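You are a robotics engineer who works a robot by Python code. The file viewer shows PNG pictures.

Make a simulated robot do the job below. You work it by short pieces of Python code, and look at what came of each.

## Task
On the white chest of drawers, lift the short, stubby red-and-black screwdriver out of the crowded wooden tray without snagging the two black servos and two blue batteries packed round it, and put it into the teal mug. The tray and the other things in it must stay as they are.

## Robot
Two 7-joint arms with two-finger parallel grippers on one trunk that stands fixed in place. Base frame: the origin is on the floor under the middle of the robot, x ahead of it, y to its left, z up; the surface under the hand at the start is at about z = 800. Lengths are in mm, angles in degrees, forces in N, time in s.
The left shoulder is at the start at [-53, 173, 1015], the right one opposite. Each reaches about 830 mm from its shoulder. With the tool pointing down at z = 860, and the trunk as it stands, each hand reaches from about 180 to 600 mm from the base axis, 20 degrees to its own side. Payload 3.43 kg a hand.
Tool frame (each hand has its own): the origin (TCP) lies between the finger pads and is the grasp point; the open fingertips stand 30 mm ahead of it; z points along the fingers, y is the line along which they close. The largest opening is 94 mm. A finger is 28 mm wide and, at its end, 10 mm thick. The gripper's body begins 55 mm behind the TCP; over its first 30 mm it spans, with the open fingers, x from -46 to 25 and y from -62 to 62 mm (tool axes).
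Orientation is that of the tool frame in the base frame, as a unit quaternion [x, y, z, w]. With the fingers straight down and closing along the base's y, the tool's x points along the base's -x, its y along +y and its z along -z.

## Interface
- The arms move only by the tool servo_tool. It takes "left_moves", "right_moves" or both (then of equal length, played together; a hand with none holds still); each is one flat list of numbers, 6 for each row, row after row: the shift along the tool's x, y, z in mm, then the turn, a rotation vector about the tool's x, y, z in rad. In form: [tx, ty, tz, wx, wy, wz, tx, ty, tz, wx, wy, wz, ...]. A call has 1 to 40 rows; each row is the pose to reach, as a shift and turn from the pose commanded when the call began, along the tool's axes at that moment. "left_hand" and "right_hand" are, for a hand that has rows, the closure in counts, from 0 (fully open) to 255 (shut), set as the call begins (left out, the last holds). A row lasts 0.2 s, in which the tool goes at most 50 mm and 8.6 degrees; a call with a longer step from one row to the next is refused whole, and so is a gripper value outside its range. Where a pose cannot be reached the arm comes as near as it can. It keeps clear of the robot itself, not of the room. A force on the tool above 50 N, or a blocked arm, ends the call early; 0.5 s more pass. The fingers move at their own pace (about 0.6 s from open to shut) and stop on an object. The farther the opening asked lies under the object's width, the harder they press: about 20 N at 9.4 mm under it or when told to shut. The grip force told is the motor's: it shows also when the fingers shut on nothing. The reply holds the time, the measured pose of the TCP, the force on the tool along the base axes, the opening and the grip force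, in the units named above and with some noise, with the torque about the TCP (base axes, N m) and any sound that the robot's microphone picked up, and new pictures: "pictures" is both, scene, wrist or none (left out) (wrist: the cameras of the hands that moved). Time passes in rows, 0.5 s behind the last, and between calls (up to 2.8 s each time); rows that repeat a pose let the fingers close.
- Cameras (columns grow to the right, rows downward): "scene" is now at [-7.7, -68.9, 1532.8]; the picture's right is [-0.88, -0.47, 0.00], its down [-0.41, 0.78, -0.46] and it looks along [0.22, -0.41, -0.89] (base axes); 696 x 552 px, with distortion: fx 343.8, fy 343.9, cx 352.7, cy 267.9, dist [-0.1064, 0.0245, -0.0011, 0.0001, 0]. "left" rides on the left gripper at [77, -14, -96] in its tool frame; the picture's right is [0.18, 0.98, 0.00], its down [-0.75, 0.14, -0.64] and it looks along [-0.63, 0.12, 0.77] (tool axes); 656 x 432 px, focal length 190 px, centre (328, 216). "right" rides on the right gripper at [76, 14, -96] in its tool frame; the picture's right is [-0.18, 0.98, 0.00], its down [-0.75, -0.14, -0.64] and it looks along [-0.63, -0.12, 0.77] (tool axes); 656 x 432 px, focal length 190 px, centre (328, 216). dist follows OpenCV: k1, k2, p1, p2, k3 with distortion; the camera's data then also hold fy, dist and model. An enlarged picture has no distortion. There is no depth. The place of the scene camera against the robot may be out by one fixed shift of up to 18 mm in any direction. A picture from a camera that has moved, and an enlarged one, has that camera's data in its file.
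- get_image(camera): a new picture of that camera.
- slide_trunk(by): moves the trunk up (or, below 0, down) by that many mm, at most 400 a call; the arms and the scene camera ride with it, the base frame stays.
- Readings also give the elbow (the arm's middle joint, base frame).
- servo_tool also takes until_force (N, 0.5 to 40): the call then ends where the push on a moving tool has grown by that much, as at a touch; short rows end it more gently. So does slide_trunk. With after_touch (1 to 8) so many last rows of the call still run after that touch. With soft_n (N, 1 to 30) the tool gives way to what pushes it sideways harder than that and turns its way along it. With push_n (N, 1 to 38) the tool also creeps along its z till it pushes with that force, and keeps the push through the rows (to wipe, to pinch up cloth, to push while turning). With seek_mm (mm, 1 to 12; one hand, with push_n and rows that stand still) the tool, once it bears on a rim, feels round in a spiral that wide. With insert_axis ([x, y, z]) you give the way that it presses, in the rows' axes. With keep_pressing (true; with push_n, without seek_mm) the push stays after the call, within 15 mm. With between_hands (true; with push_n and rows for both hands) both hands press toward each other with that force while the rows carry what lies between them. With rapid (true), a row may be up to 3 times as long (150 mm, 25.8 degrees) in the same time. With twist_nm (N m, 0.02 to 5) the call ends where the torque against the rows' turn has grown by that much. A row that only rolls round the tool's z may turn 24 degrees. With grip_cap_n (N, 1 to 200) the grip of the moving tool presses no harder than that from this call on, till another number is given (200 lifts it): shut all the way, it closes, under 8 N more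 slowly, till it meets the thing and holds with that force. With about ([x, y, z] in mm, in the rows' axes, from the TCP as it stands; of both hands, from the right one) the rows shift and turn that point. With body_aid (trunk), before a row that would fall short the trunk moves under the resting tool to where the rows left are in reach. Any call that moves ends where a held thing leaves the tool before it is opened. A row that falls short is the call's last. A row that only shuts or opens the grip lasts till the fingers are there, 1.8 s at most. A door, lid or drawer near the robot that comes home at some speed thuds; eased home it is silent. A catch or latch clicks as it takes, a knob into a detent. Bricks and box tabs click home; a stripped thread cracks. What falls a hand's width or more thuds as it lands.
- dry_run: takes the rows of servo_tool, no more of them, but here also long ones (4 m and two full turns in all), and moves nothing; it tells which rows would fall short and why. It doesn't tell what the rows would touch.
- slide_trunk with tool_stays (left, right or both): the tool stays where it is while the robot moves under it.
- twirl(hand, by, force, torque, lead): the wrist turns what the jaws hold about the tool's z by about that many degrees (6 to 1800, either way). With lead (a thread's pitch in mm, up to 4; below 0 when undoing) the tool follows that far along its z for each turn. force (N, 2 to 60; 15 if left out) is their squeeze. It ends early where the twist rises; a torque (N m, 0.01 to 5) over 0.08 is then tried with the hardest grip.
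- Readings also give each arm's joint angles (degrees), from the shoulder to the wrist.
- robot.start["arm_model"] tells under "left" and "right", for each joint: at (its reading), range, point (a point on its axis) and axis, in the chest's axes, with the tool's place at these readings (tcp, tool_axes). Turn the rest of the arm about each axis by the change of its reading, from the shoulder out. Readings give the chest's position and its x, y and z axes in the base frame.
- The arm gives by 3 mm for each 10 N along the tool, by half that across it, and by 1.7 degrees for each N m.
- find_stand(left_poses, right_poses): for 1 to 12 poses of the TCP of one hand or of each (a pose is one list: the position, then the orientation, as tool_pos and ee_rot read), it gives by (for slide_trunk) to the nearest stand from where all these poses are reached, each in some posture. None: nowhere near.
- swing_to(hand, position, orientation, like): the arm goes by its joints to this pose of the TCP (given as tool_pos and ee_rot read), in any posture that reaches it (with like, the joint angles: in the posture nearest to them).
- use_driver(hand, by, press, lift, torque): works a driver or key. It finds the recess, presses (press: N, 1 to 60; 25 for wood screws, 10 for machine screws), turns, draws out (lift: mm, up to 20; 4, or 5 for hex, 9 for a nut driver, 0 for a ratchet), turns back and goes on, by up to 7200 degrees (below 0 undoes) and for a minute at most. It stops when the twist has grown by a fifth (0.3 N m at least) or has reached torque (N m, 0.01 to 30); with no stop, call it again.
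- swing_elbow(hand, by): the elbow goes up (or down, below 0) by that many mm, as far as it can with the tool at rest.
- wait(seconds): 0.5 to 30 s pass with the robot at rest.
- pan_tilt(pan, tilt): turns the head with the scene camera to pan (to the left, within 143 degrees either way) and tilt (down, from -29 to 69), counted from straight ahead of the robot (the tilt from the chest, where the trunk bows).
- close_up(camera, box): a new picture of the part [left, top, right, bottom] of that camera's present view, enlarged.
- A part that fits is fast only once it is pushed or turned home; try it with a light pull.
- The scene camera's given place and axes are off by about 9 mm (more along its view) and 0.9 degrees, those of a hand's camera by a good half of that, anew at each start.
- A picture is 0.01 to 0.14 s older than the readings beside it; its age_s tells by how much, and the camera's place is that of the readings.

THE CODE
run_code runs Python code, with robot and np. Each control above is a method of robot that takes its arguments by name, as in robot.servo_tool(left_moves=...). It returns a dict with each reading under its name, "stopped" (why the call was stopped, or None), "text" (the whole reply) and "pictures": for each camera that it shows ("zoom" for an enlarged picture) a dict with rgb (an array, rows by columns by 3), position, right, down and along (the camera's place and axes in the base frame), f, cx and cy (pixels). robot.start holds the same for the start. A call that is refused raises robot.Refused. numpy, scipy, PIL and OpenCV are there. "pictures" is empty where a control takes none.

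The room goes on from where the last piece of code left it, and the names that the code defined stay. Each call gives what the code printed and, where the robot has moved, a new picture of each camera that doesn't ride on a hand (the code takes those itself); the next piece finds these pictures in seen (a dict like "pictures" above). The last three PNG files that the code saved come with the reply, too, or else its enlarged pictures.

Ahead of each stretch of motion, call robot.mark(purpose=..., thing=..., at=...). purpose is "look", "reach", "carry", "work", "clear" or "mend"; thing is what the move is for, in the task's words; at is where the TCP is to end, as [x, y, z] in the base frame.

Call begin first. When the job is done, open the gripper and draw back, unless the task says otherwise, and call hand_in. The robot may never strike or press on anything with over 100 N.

Request:
begin()

```text
The code runs in /workdir/runs/start0.
time: 0.0
left_tool_pos: [297.3, -2.1, 1109.4]
left_ee_rot: [0.0, 1.0, 0.0, 0.0]
left_ft_force: [0.1, 0.4, 0.9]
left_ft_torque: [0.0, -0.02, -0.05]
left_opening: 94.2
left_gripper_force: 0.0
left_joint angles: [-41.9, 15.5, 0.9, 88.8, -20.2, 84.3, 45.0]
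left_elbow: [78.0, 200.2, 1311.9]
right_tool_pos: [285.8, -319.3, 1154.4]
right_ee_rot: [-0.001, 1.0, 0.0, 0.0]
right_ft_force: [0.3, 0.3, -0.1]
right_ft_torque: [0.0, 0.0, 0.01]
right_opening: 94.3
right_gripper_force: 0.1
right_joint angles: [16.1, -5.7, 13.3, 85.1, -18.1, 91.3, -6.0]
right_elbow: [-5.8, -277.7, 1320.0]
trunk travel left (down, up): [-291.0, 45.0]
chest position: [-82.8, -1.4, 1018.4]
chest axes: [[0.9911, 0.0002, -0.1331], [-0.0002, 1.0, 0.0], [0.1331, 0.0, 0.9911]]
head pan, tilt: [-62.2, 62.5]
at 0 s; pictures: scene
```

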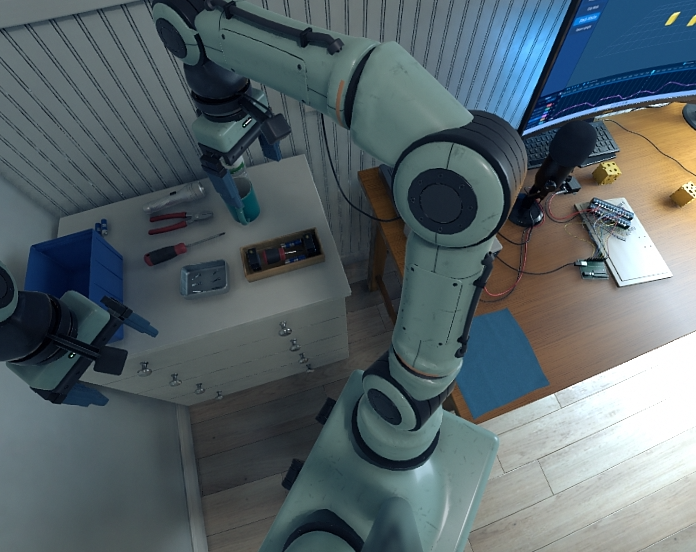

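```python
from PIL import Image
import cv2
print(robot.start.keys())
def save(p,name,scale=1):
    im=Image.fromarray(np.asarray(p['rgb']).astype(np.uint8))
    if scale!=1: im=im.resize((int(im.width*scale),int(im.height*scale)),Image.LANCZOS)
    im.save(name)
def cam(p): return {k:(np.round(v,4).tolist() if not isinstance(v,str) else v) for k,v in p.items() if k!='rgb'}
s0=robot.start['pictures']['scene']
print(cam(s0))
z=robot.close_up(camera='scene',box=[225,200,345,300])
z1=z['pictures']['zoom'];print(cam(z1), z1['rgb'].shape); save(z1,'z1.png')
z=robot.close_up(camera='scene',box=[130,130,350,310])
z2=z['pictures']['zoom'];print(cam(z2)); save(z2,'z2.png')
r=robot.get_image(camera='right')
r0=r['pictures']['right'];print(cam(r0)); save(r0,'r0.png',2)
print(robot.start['arm_model'])
```

```text
dict_keys(['stopped', 'text', 'time', 'left_tool_pos', 'left_ee_rot', 'left_ft_force', 'left_ft_torque', 'left_opening', 'left_gripper_force', 'left_joint angles', 'left_elbow', 'right_tool_pos', 'right_ee_rot', 'right_ft_force', 'right_ft_torque', 'right_opening', 'right_gripper_force', 'right_joint angles', 'right_elbow', 'trunk travel left (down, up)', 'chest position', 'chest axes', 'head pan, tilt', 'pictures', 'arm_model'])
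{'position': [-7.7, -68.9, 1532.8], 'right': [-0.8842, -0.4672, 0.0], 'down': [-0.4144, 0.7843, -0.4616], 'along': [0.2157, -0.4082, -0.8871], 'f': 343.8, 'cx': 352.7, 'cy': 267.9, 'fy': 343.9, 'dist': [-0.1064, 0.0245, -0.0011, 0.0001, 0.0], 'model': 'radial', 'age_s': 0.125}
{'position': [-7.7, -68.9, 1532.8], 'right': [-0.8842, -0.4672, 0.0], 'down': [-0.4144, 0.7843, -0.4616], 'along': [0.2157, -0.4082, -0.8871], 'f': 1854.7, 'cx': 719.5, 'cy': 372.8, 'age_s': 0.125} (549, 696, 3)
{'position': [-7.7, -68.9, 1532.8], 'right': [-0.8842, -0.4672, 0.0], 'down': [-0.4144, 0.7843, -0.4616], 'along': [0.2157, -0.4082, -0.8871], 'f': 991.4, 'cx': 692.9, 'cy': 421.3, 'age_s': 0.125}
{'position': [210.5, -305.4, 1250.7], 'right': [0.1822, 0.9833, -0.0003], 'down': [0.7525, -0.1392, 0.6438], 'along': [0.6329, -0.1176, -0.7652], 'f': 190.3, 'cx': 328.0, 'cy': 216.0, 'age_s': 0.108}
{'left': {'at': [-41.94, 15.49, 0.91, 88.78, -20.21, 84.26, 45.05], 'range': [[-129.0, 129.0], [-84.0, 118.0], [-147.0, 147.0], [2.0, 147.0], [-164.0, 164.0], [-115.0, 115.0], [-172.0, 172.0]], 'point': [[30.0, 119.2, -148.5], [30.0, 173.4, 0.0], [49.2, 189.2, 93.5], [119.1, 200.8, 310.7], [193.2, 140.1, 344.5], [337.0, -2.4, 343.4], [346.3, -2.4, 274.0]], 'axis': [[0.0, 0.3429, 0.9394], [0.6684, 0.6987, -0.2551], [-0.1987, -0.1628, -0.9665], [0.6797, 0.6875, -0.2555], [-0.7102, 0.704, 0.0053], [0.7013, 0.7067, 0.0941], [-0.1332, 0.0001, 0.9911]], 'slides': [False, False, False, False, False, False, False], 'tcp': [364.3, -2.4, 140.2], 'tool_axes': [[-0.9911, -0.0002, -0.1332], [-0.0002, 1.0, -0.0002], [0.1332, -0.0001, -0.9911]]}, 'right': {'at': [16.07, -5.72, 13.26, 85.12, -18.14, 91.28, -6.02], 'range': [[-129.0, 129.0], [-84.0, 118.0], [-147.0, 147.0], [2.0, 147.0], [-164.0, 164.0], [-115.0, 115.0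], [-172.0, 172.0]], 'point': [[30.0, -119.2, -148.5], [30.0, -173.4, 0.0], [20.7, -203.9, 91.3], [34.4, -277.9, 307.1], [121.6, -298.7, 355.0], [320.4, -319.9, 386.3], [329.7, -319.9, 316.9]], 'axis': [[0.0, 0.3429, -0.9394], [0.2768, 0.9027, 0.3295], [-0.0957, -0.3153, 0.9442], [0.0501, 0.9458, 0.3209], [0.9824, -0.1046, 0.1548], [0.1037, 0.9945, 0.0141], [0.1334, 0.0001, -0.9911]], 'slides': [False, False, False, False, False, False, False], 'tcp': [347.7, -319.9, 183.1], 'tool_axes': [[-0.9911, -0.0002, -0.1334], [-0.0002, 1.0, 0.0001], [0.1334, 0.0001, -0.9911]]}}
at 0 s; pictures: z1.png, z2.png, r0.png
```

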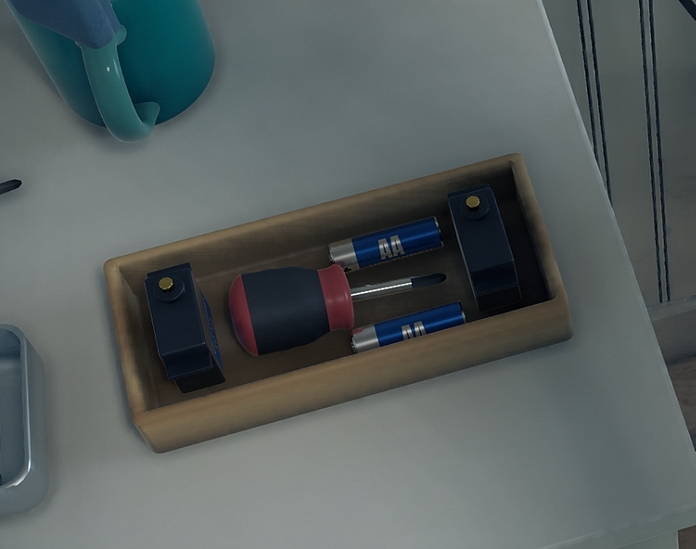

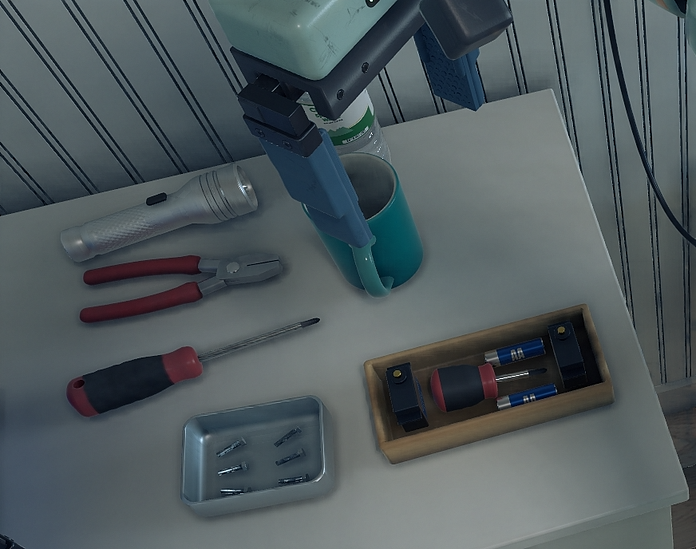

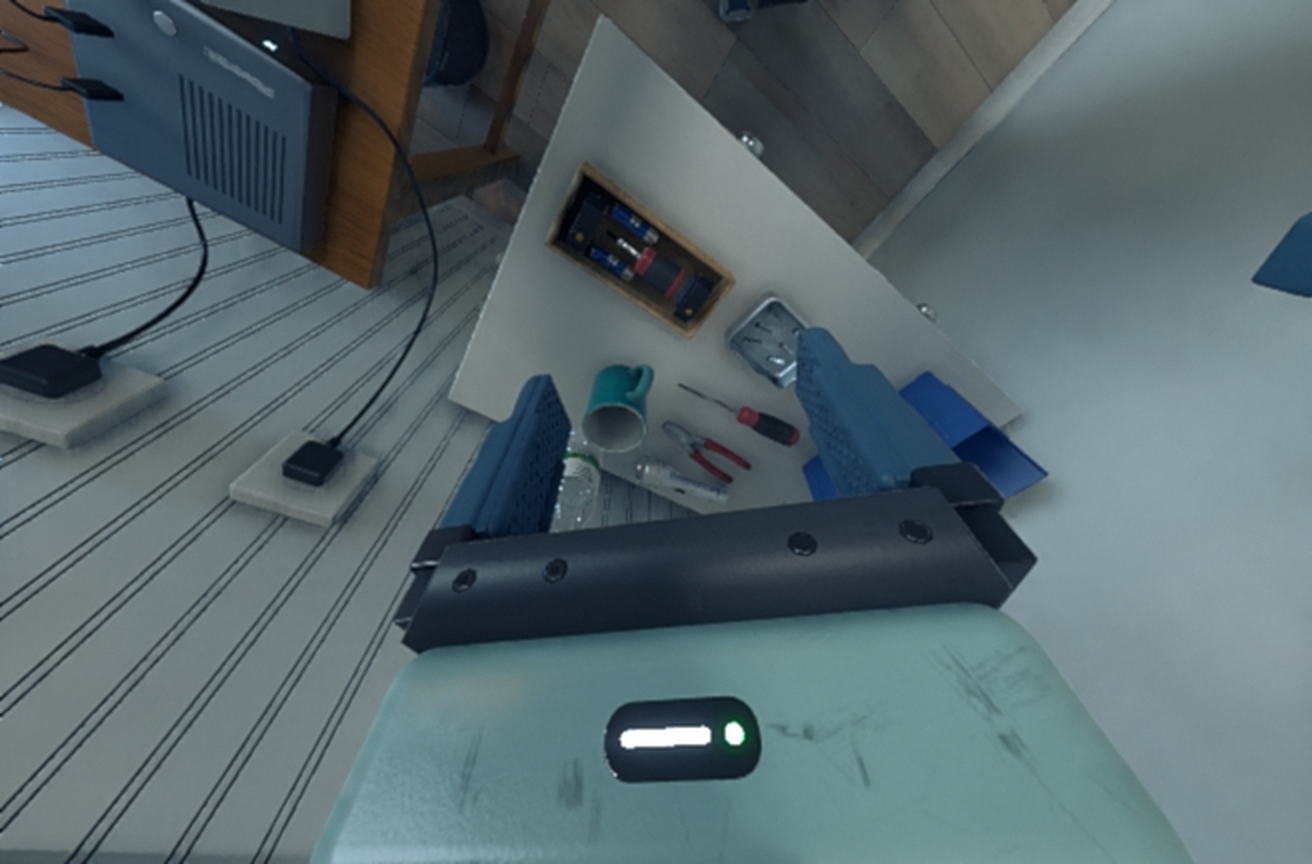

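```python
z=robot.close_up(camera='right',box=[265,70,385,180])
rz1=z['pictures']['zoom'];print(cam(rz1), rz1['rgb'].shape); save(rz1,'rz1.png',2)
z=robot.close_up(camera='right',box=[255,165,375,275])
rz2=z['pictures']['zoom'];print(cam(rz2)); save(rz2,'rz2.png',2)
r=robot.get_image(camera='left')
l0=r['pictures']['left'];print(cam(l0)); save(l0,'l0.png',2)
```

```text
{'position': [210.5, -305.4, 1250.7], 'right': [0.1822, 0.9833, -0.0003], 'down': [0.7525, -0.1392, 0.6438], 'along': [0.6329, -0.1176, -0.7652], 'f': 747.3, 'cx': 339.8, 'cy': 573.4, 'age_s': 0.108} (432, 656, 3)
{'position': [210.5, -305.4, 1250.7], 'right': [0.1822, 0.9833, -0.0003], 'down': [0.7525, -0.1392, 0.6438], 'along': [0.6329, -0.1176, -0.7652], 'f': 747.3, 'cx': 379.1, 'cy': 200.3, 'age_s': 0.108}
{'position': [219.8, -17.9, 1206.0], 'right': [-0.1853, 0.9827, -0.0011], 'down': [0.7531, 0.1427, 0.6422], 'along': [0.6312, 0.1181, -0.7666], 'f': 190.3, 'cx': 328.0, 'cy': 216.0, 'age_s': 0.119}
at 0 s; pictures: rz1.png, rz2.png, l0.png
```

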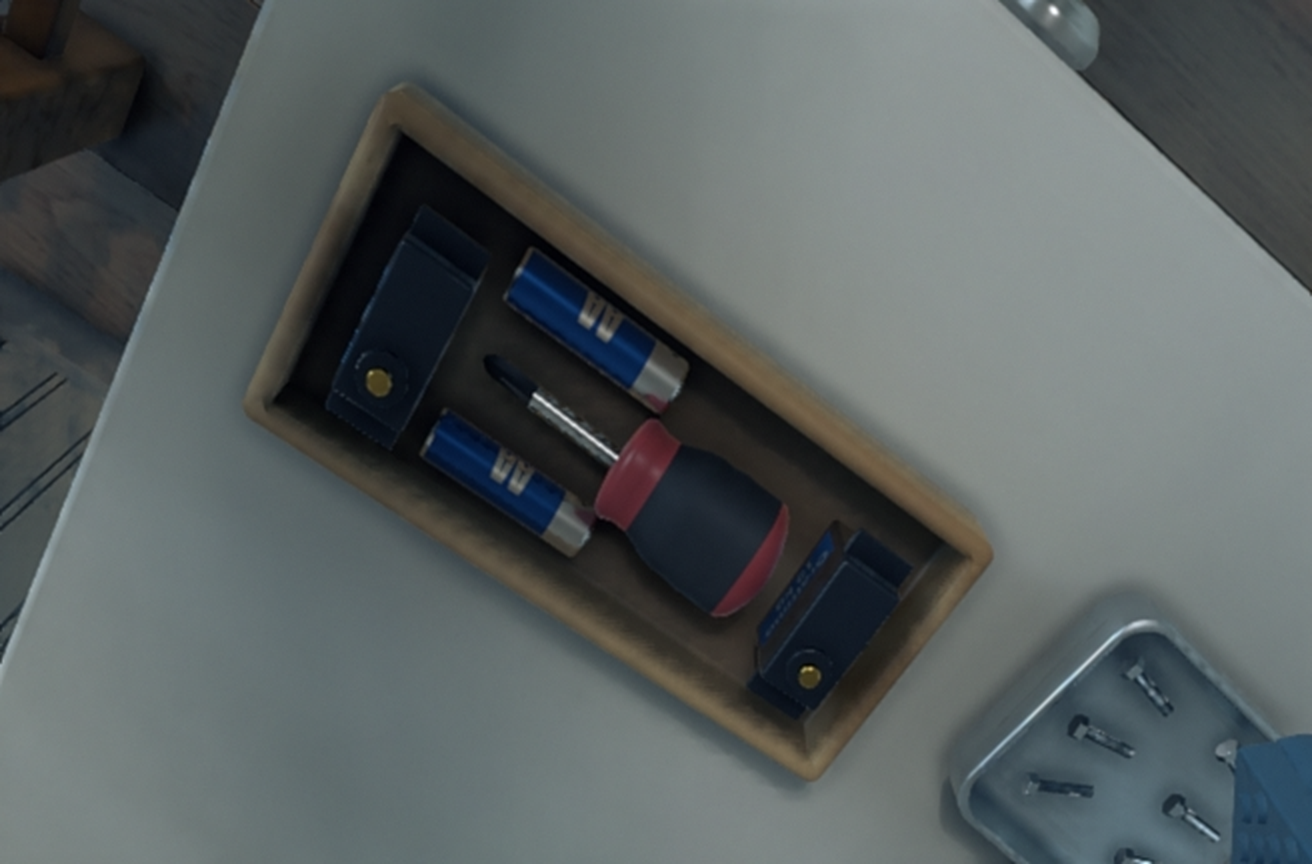

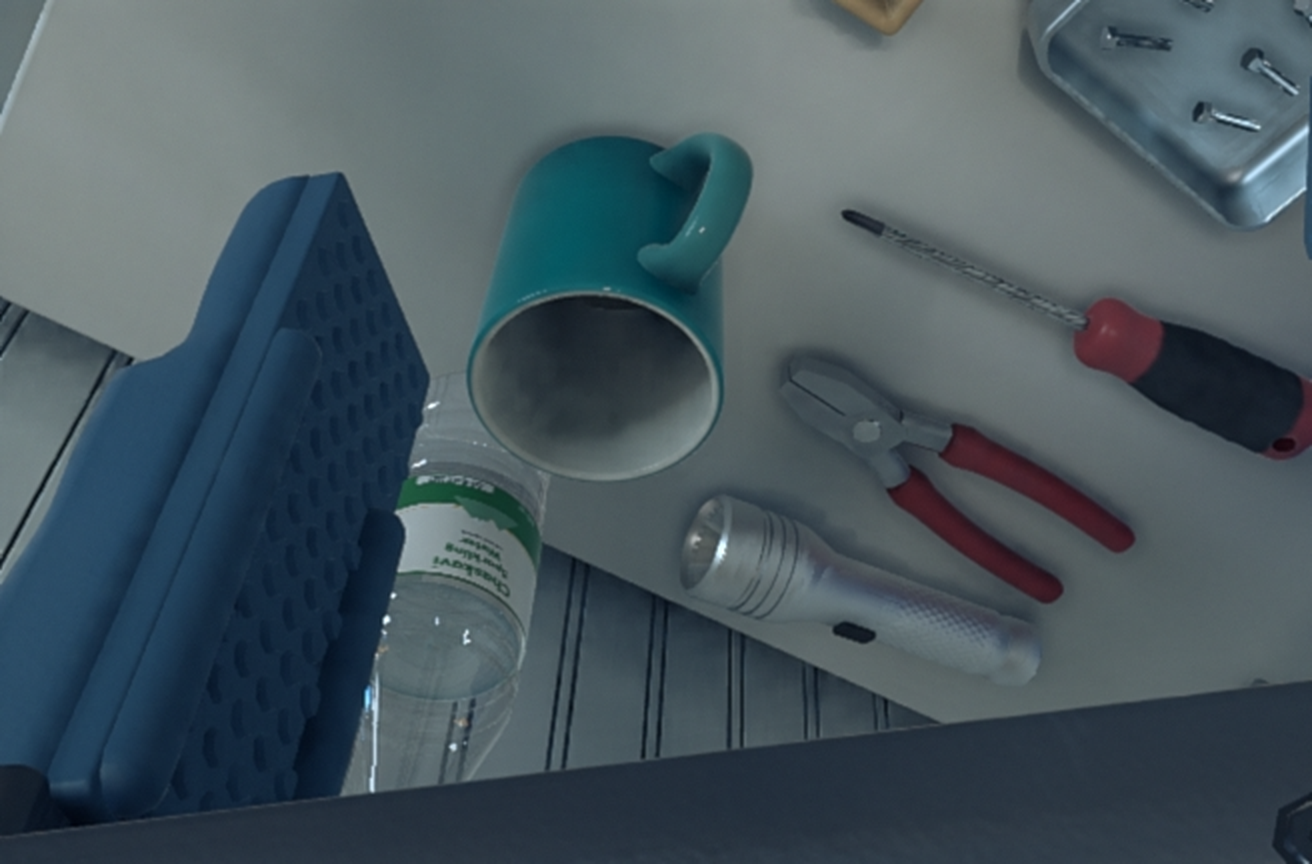

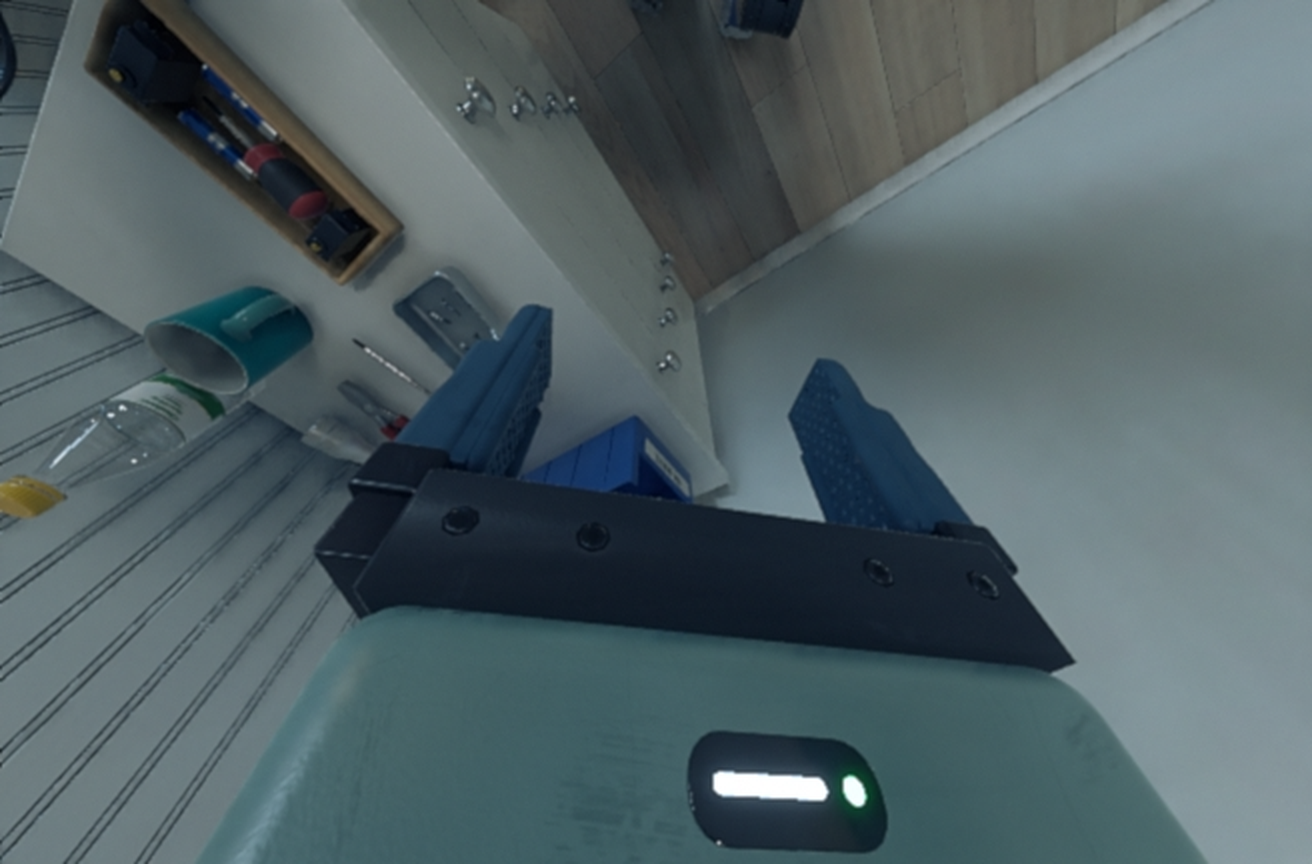

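```python
z=robot.close_up(camera='left',box=[20,0,240,150])
lz1=z['pictures']['zoom'];print(cam(lz1), lz1['rgb'].shape); save(lz1,'lz1.png',2)
z=robot.close_up(camera='left',box=[0,130,210,270])
lz2=z['pictures']['zoom'];print(cam(lz2)); save(lz2,'lz2.png',2)
save(z1,'z1.png',2)
```

```text
{'position': [219.8, -17.9, 1206.0], 'right': [-0.1853, 0.9827, -0.0011], 'down': [0.7531, 0.1427, 0.6422], 'along': [0.6312, 0.1181, -0.7666], 'f': 548.0, 'cx': 898.2, 'cy': 622.1, 'age_s': 0.119} (432, 656, 3)
{'position': [219.8, -17.9, 1206.0], 'right': [-0.1853, 0.9827, -0.0011], 'down': [0.7531, 0.1427, 0.6422], 'along': [0.6312, 0.1181, -0.7666], 'f': 587.2, 'cx': 1012.1, 'cy': 265.4, 'age_s': 0.119}
at 0 s; pictures: lz1.png, lz2.png, z1.png
```

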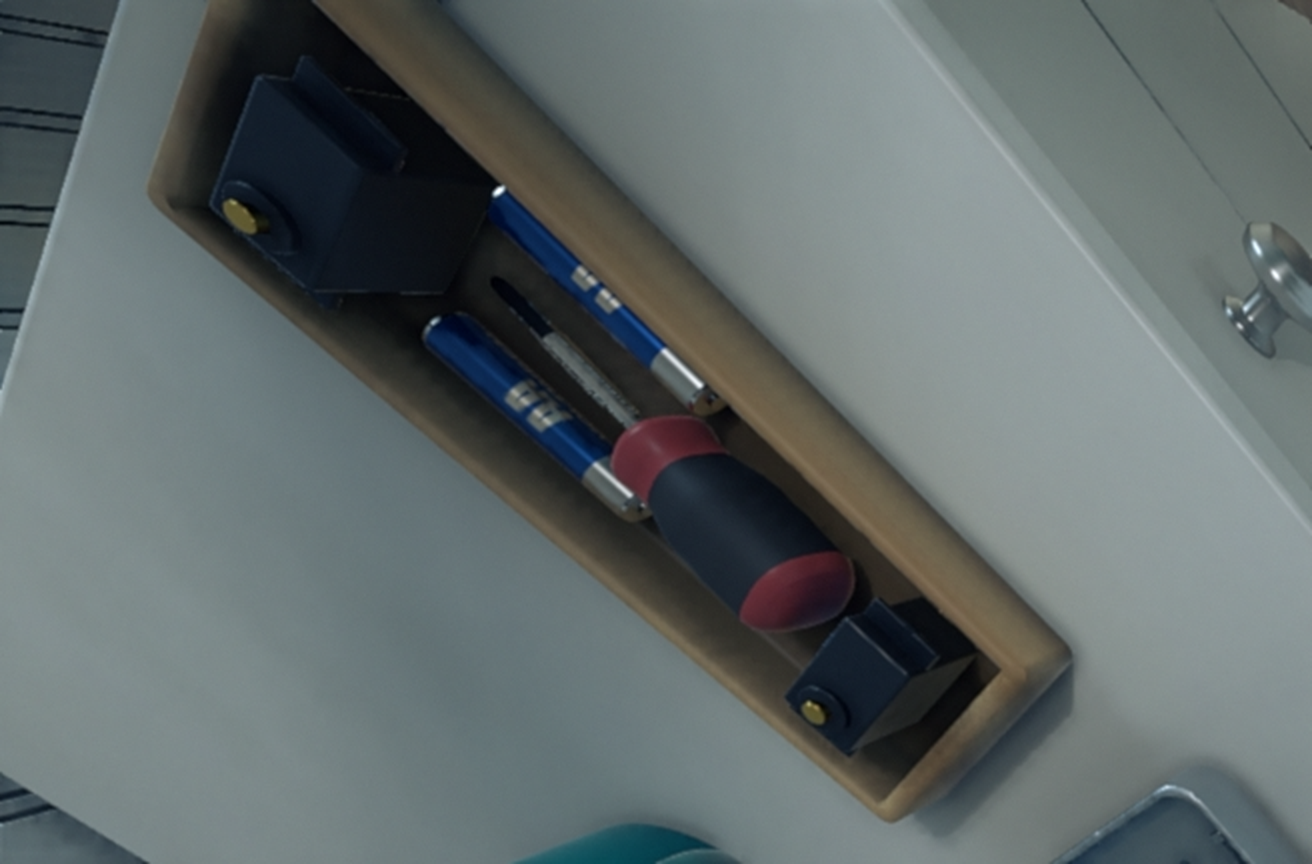

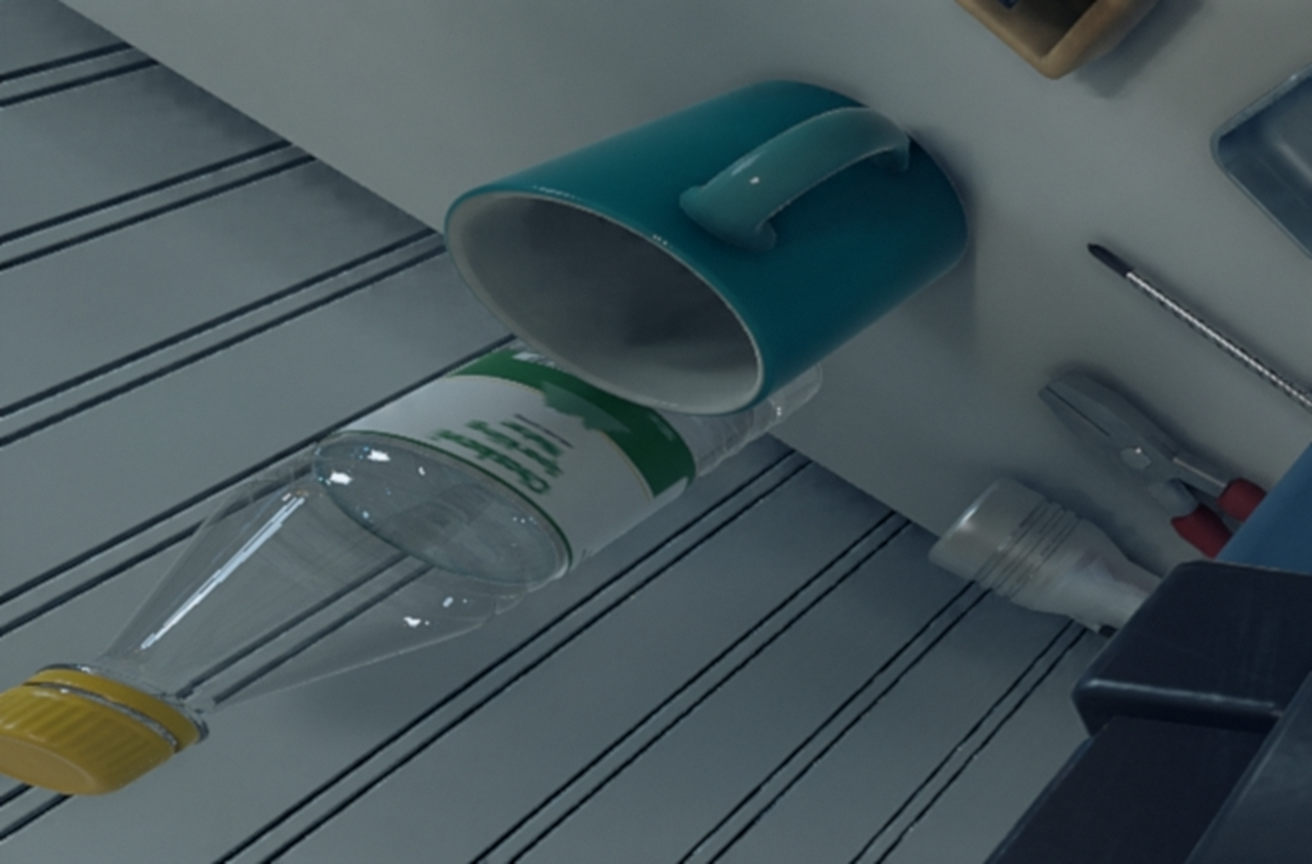

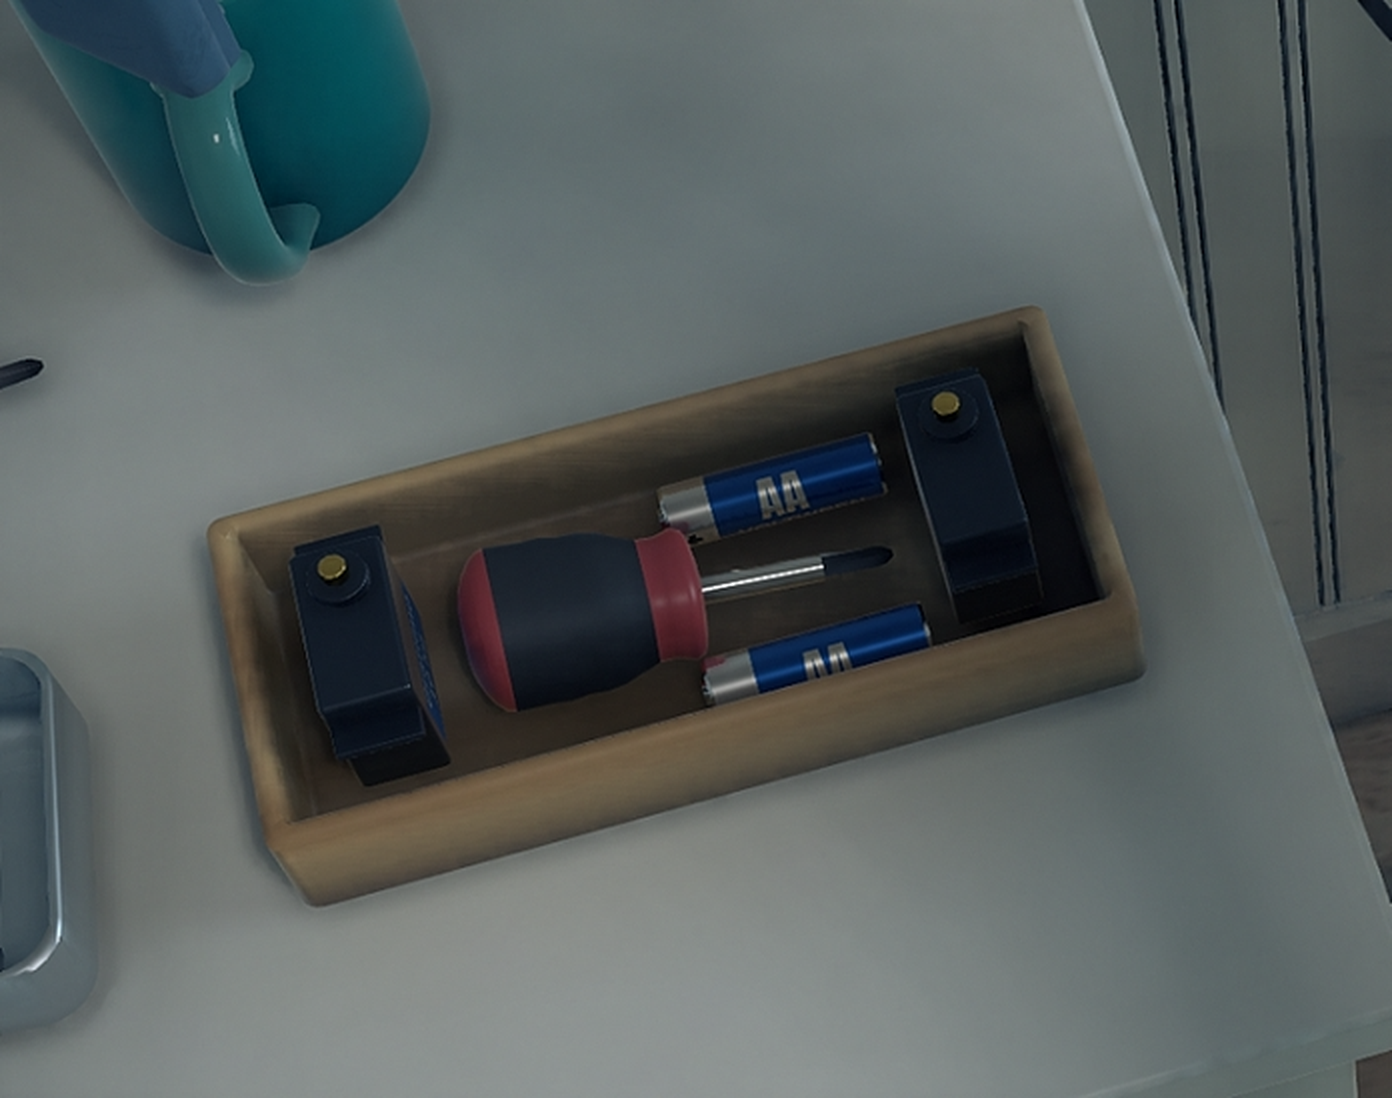

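```python
from scipy.spatial.transform import Rotation as Rot
from scipy.optimize import least_squares
np.set_printoptions(precision=1,suppress=True)
def ray(p,u,v,s=2):
    u=(u+.5)/s-.5; v=(v+.5)/s-.5
    d=np.array(p['along'])+np.array(p['right'])*(u-p['cx'])/p['f']+np.array(p['down'])*(v-p['cy'])/p['f']
    return np.array(p['position'],float),d/np.linalg.norm(d)
def proj(p,X,s=2):
    d=np.asarray(X,float)-np.array(p['position'])
    zc=d@np.array(p['along'])
    u=p['cx']+p['f']*(d@np.array(p['right']))/zc; v=p['cy']+p['f']*(d@np.array(p['down']))/zc
    return np.stack([(u+.5)*s-.5,(v+.5)*s-.5],-1)
def tri(obs):
    A=np.zeros((3,3));b=np.zeros(3);R=[]
    for o in obs:
        c,d=ray(*o);M=np.eye(3)-np.outer(d,d);A+=M;b+=M@c;R.append((c,M))
    X=np.linalg.solve(A,b)
    return X,np.array([np.linalg.norm(M@(X-c)) for c,M in R])
def onz(p,u,v,z,s=2):
    c,d=ray(p,u,v,s);return c+d*(z-c[2])/d[2]
P={'sA':[(z1,332,567),(rz1,809,677),(lz1,812,712)],
'sB':[(z1,945,404),(rz1,378,383),(lz1,239,216)],
'tip':[(z1,893,554),(rz1,486,359),(lz1,493,279)],
'C1':[(z1,212,523),(rz1,815,779),(lz1,889,822)],
'C2':[(z1,1040,308),(rz1,246,408),(lz1,149,192)],
'I1':[(z1,238,533),(rz1,806,750),(lz1,886,797)],
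'I2':[(z1,1020,323),(rz1,268,405),(lz1,172,205)],
'I3':[(z1,1108,597),(rz1,400,128)],
'I4':[(z1,290,823),(rz1,968,558),(lz1,1002,671)],
'ltip':[(z1,43,366),(rz2,842,213),(lz2,1089,247)],
'pivot':[(z2,233*2,268*2),(rz2,867,431),(lz2,1136,457)],
}
for k,o in P.items():
    print(k,*tri(o), '| hands only',*(tri(o[1:]) if len(o)>2 else ()), '| s+r',*tri(o[:2]))
```

```text
sA [ 375.5 -302.3  851.9] [10.8  4.6 13.9] | hands only [ 373.9 -300.6  844.6] [8.7 8.7] | s+r [ 369.5 -300.9  878.7] [0.7 0.7]
sB [ 281.9 -395.9  852.3] [11.8  5.6 15.4] | hands only [ 279.4 -395.7  842.8] [9.7 9.7] | s+r [ 279.9 -389.2  883.1] [2.1 2.1]
tip [ 288.1 -374.3  816.3] [11.6  6.  15.3] | hands only [ 286.  -373.6  806.3] [9.7 9.7] | s+r [ 286.5 -369.8  846. ] [2.3 2.3]
C1 [ 416.1 -305.1  832.6] [11.4  4.5 13.8] | hands only [ 414.6 -302.8  825.5] [8.3 8.3] | s+r [ 405.4 -302.8  865. ] [1.1 1.1]
C2 [ 284.6 -436.3  832.5] [12.8  6.4 16.4] | hands only [ 282.  -436.   822.8] [10.4 10.4] | s+r [ 281.5 -425.7  868.7] [3.3 3.3]
I1 [ 409.2 -306.2  829.6] [13.   3.2 14.5] | hands only [ 407.5 -304.2  820.7] [7.9 7.9] | s+r [ 397.8 -303.7  864.8] [2.5 2.5]
I2 [ 285.3 -429.7  834.9] [12.7  5.6 15.8] | hands only [ 282.7 -429.6  824.8] [9.7 9.7] | s+r [ 281.5 -418.9  872.3] [2.8 2.8]
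I3 [ 236.  -375.   859.3] [3.3 3.3] | hands only | s+r [ 236.  -375.   859.3] [3.3 3.3]
I4 [ 358.6 -254.4  832.3] [10.6  4.2 13.6] | hands only [ 357.5 -252.3  823.3] [8.2 8.2] | s+r [ 355.3 -255.9  854.9] [0.6 0.6]
ltip [ 494.3 -331.8  805. ] [10.3  5.  13. ] | hands only [ 492.3 -329.2  800.5] [8.3 8.3] | s+r [ 479.2 -327.3  838.6] [1.4 1.4]
pivot [ 590.9 -337.4  811.8] [10.5  5.3 13.1] | hands only [ 586.9 -334.   809.6] [8.4 8.4] | s+r [ 571.9 -332.3  843.6] [2.8 2.8]
at 0 s; pictures: none, as the robot has not moved
```

```python
from PIL import ImageDraw
st=robot.start
def pose(r,h='right'): return np.array(r[h+'_tool_pos'],float),Rot.from_quat(r[h+'_ee_rot']).as_matrix()
T0=pose(st)
def overlay(p,segs,name,s=2,gam=1.0):
    a=np.asarray(p['rgb']).astype(float)/255
    im=Image.fromarray((a**gam*255).astype(np.uint8)); im=im.resize((im.width*s,im.height*s),Image.LANCZOS)
    d=ImageDraw.Draw(im)
    for sg in segs:
        uv=proj(p,np.array(sg),s)
        if len(uv)==1: d.ellipse([uv[0][0]-3,uv[0][1]-3,uv[0][0]+3,uv[0][1]+3],outline='yellow')
        else: d.line([tuple(x) for x in uv],fill='yellow',width=1)
    im.save(name)
def fingers(T,op):
    S=[]
    for sg in (-1,1):
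        y=sg*op/2
        S.append([[14,y,-20],[14,y,30],[-14,y,30],[-14,y,-20]])
        S.append([[14,y,30],[14,y+sg*10,30],[-14,y+sg*10,30],[-14,y,30]])
    return [np.array(s)@T[1].T+T[0] for s in S]
fa=robot.close_up(camera='right',box=[195,175,315,285])['pictures']['zoom']
fb=robot.close_up(camera='right',box=[385,150,505,260])['pictures']['zoom']
overlay(fa,fingers(T0,94.3),'fa.png',gam=.7);overlay(fb,fingers(T0,94.3),'fb.png',gam=.7)
overlay(l0,fingers(pose(st,'left'),94.2),'fl.png',gam=.7)
```

```text
at 0 s; pictures: fa.png, fb.png, fl.png
```

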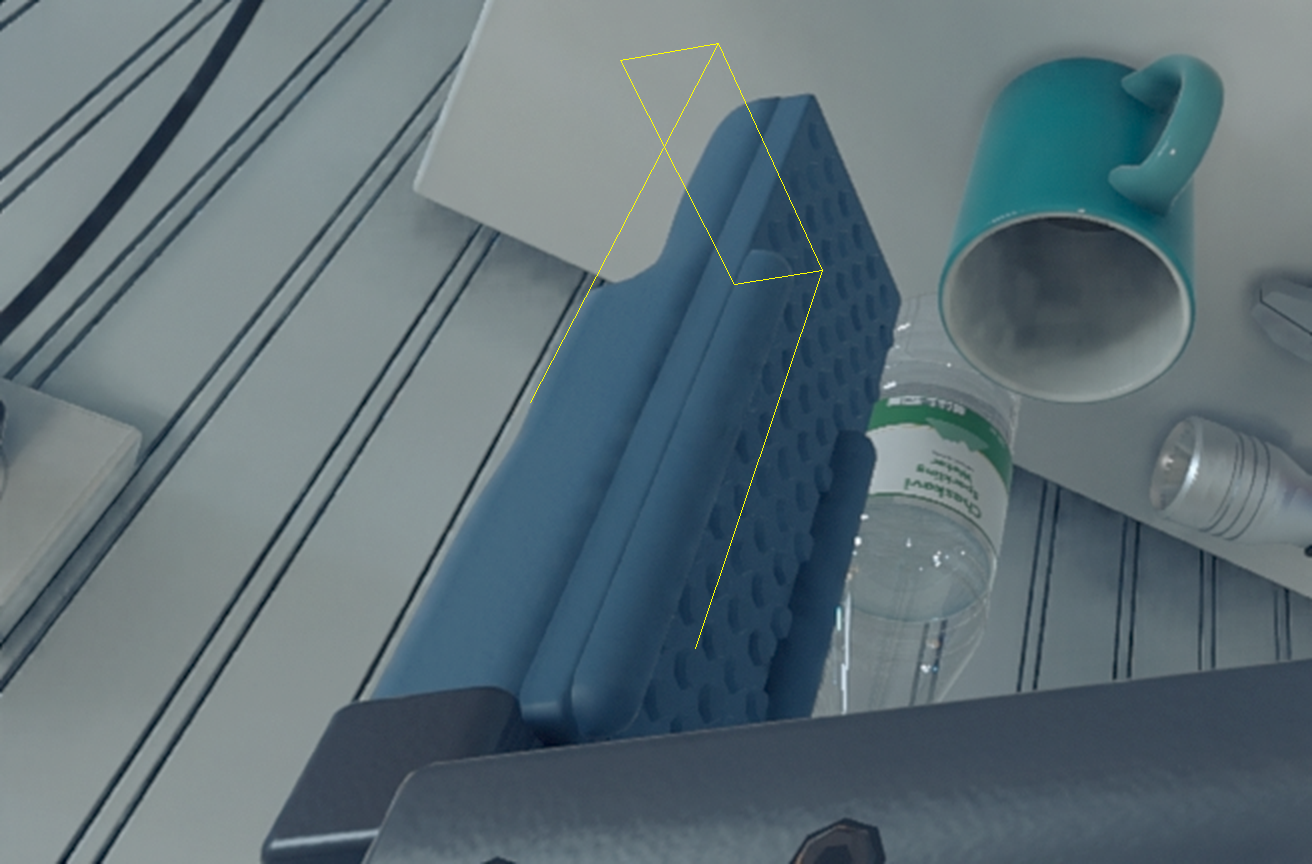

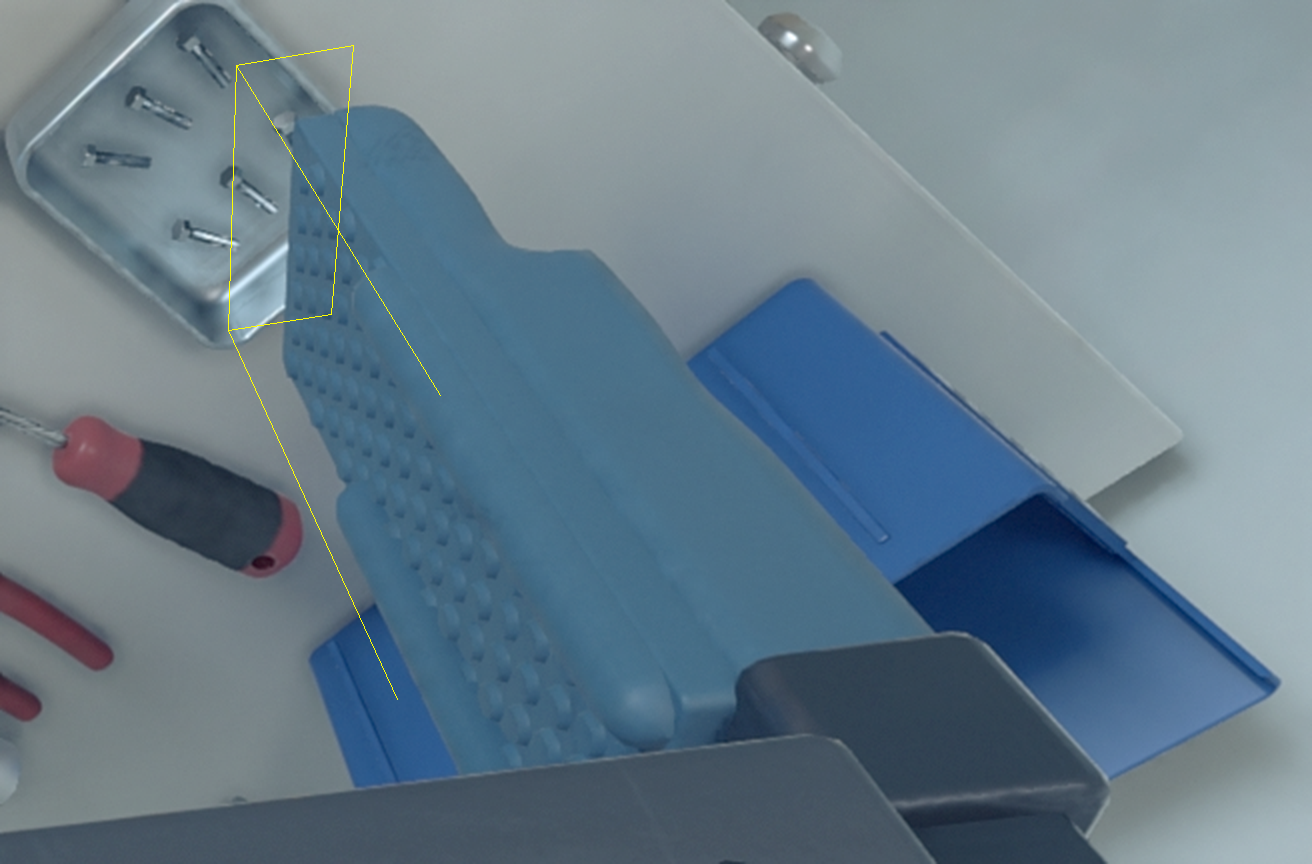

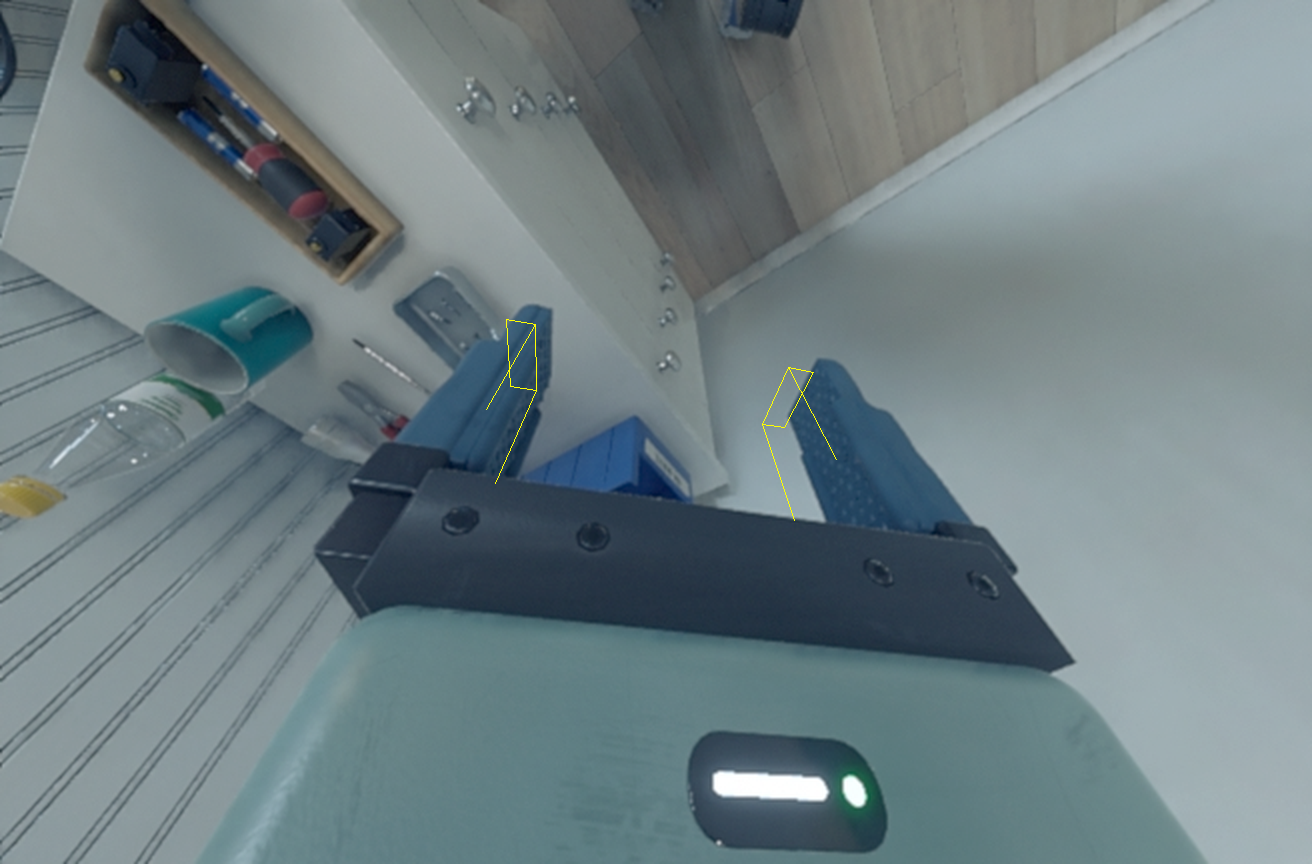

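```python
la=robot.close_up(camera='left',box=[195,140,315,250])['pictures']['zoom']
lb=robot.close_up(camera='left',box=[375,165,495,275])['pictures']['zoom']
overlay(la,[],'fa.png',gam=.7);overlay(lb,[],'fb.png',gam=.7)
z3=robot.close_up(camera='scene',box=[15,130,365,410])['pictures']['zoom']
overlay(z3,[],'z3.png',gam=.7)
```

```text
at 0 s; pictures: fa.png, fb.png, z3.png
```

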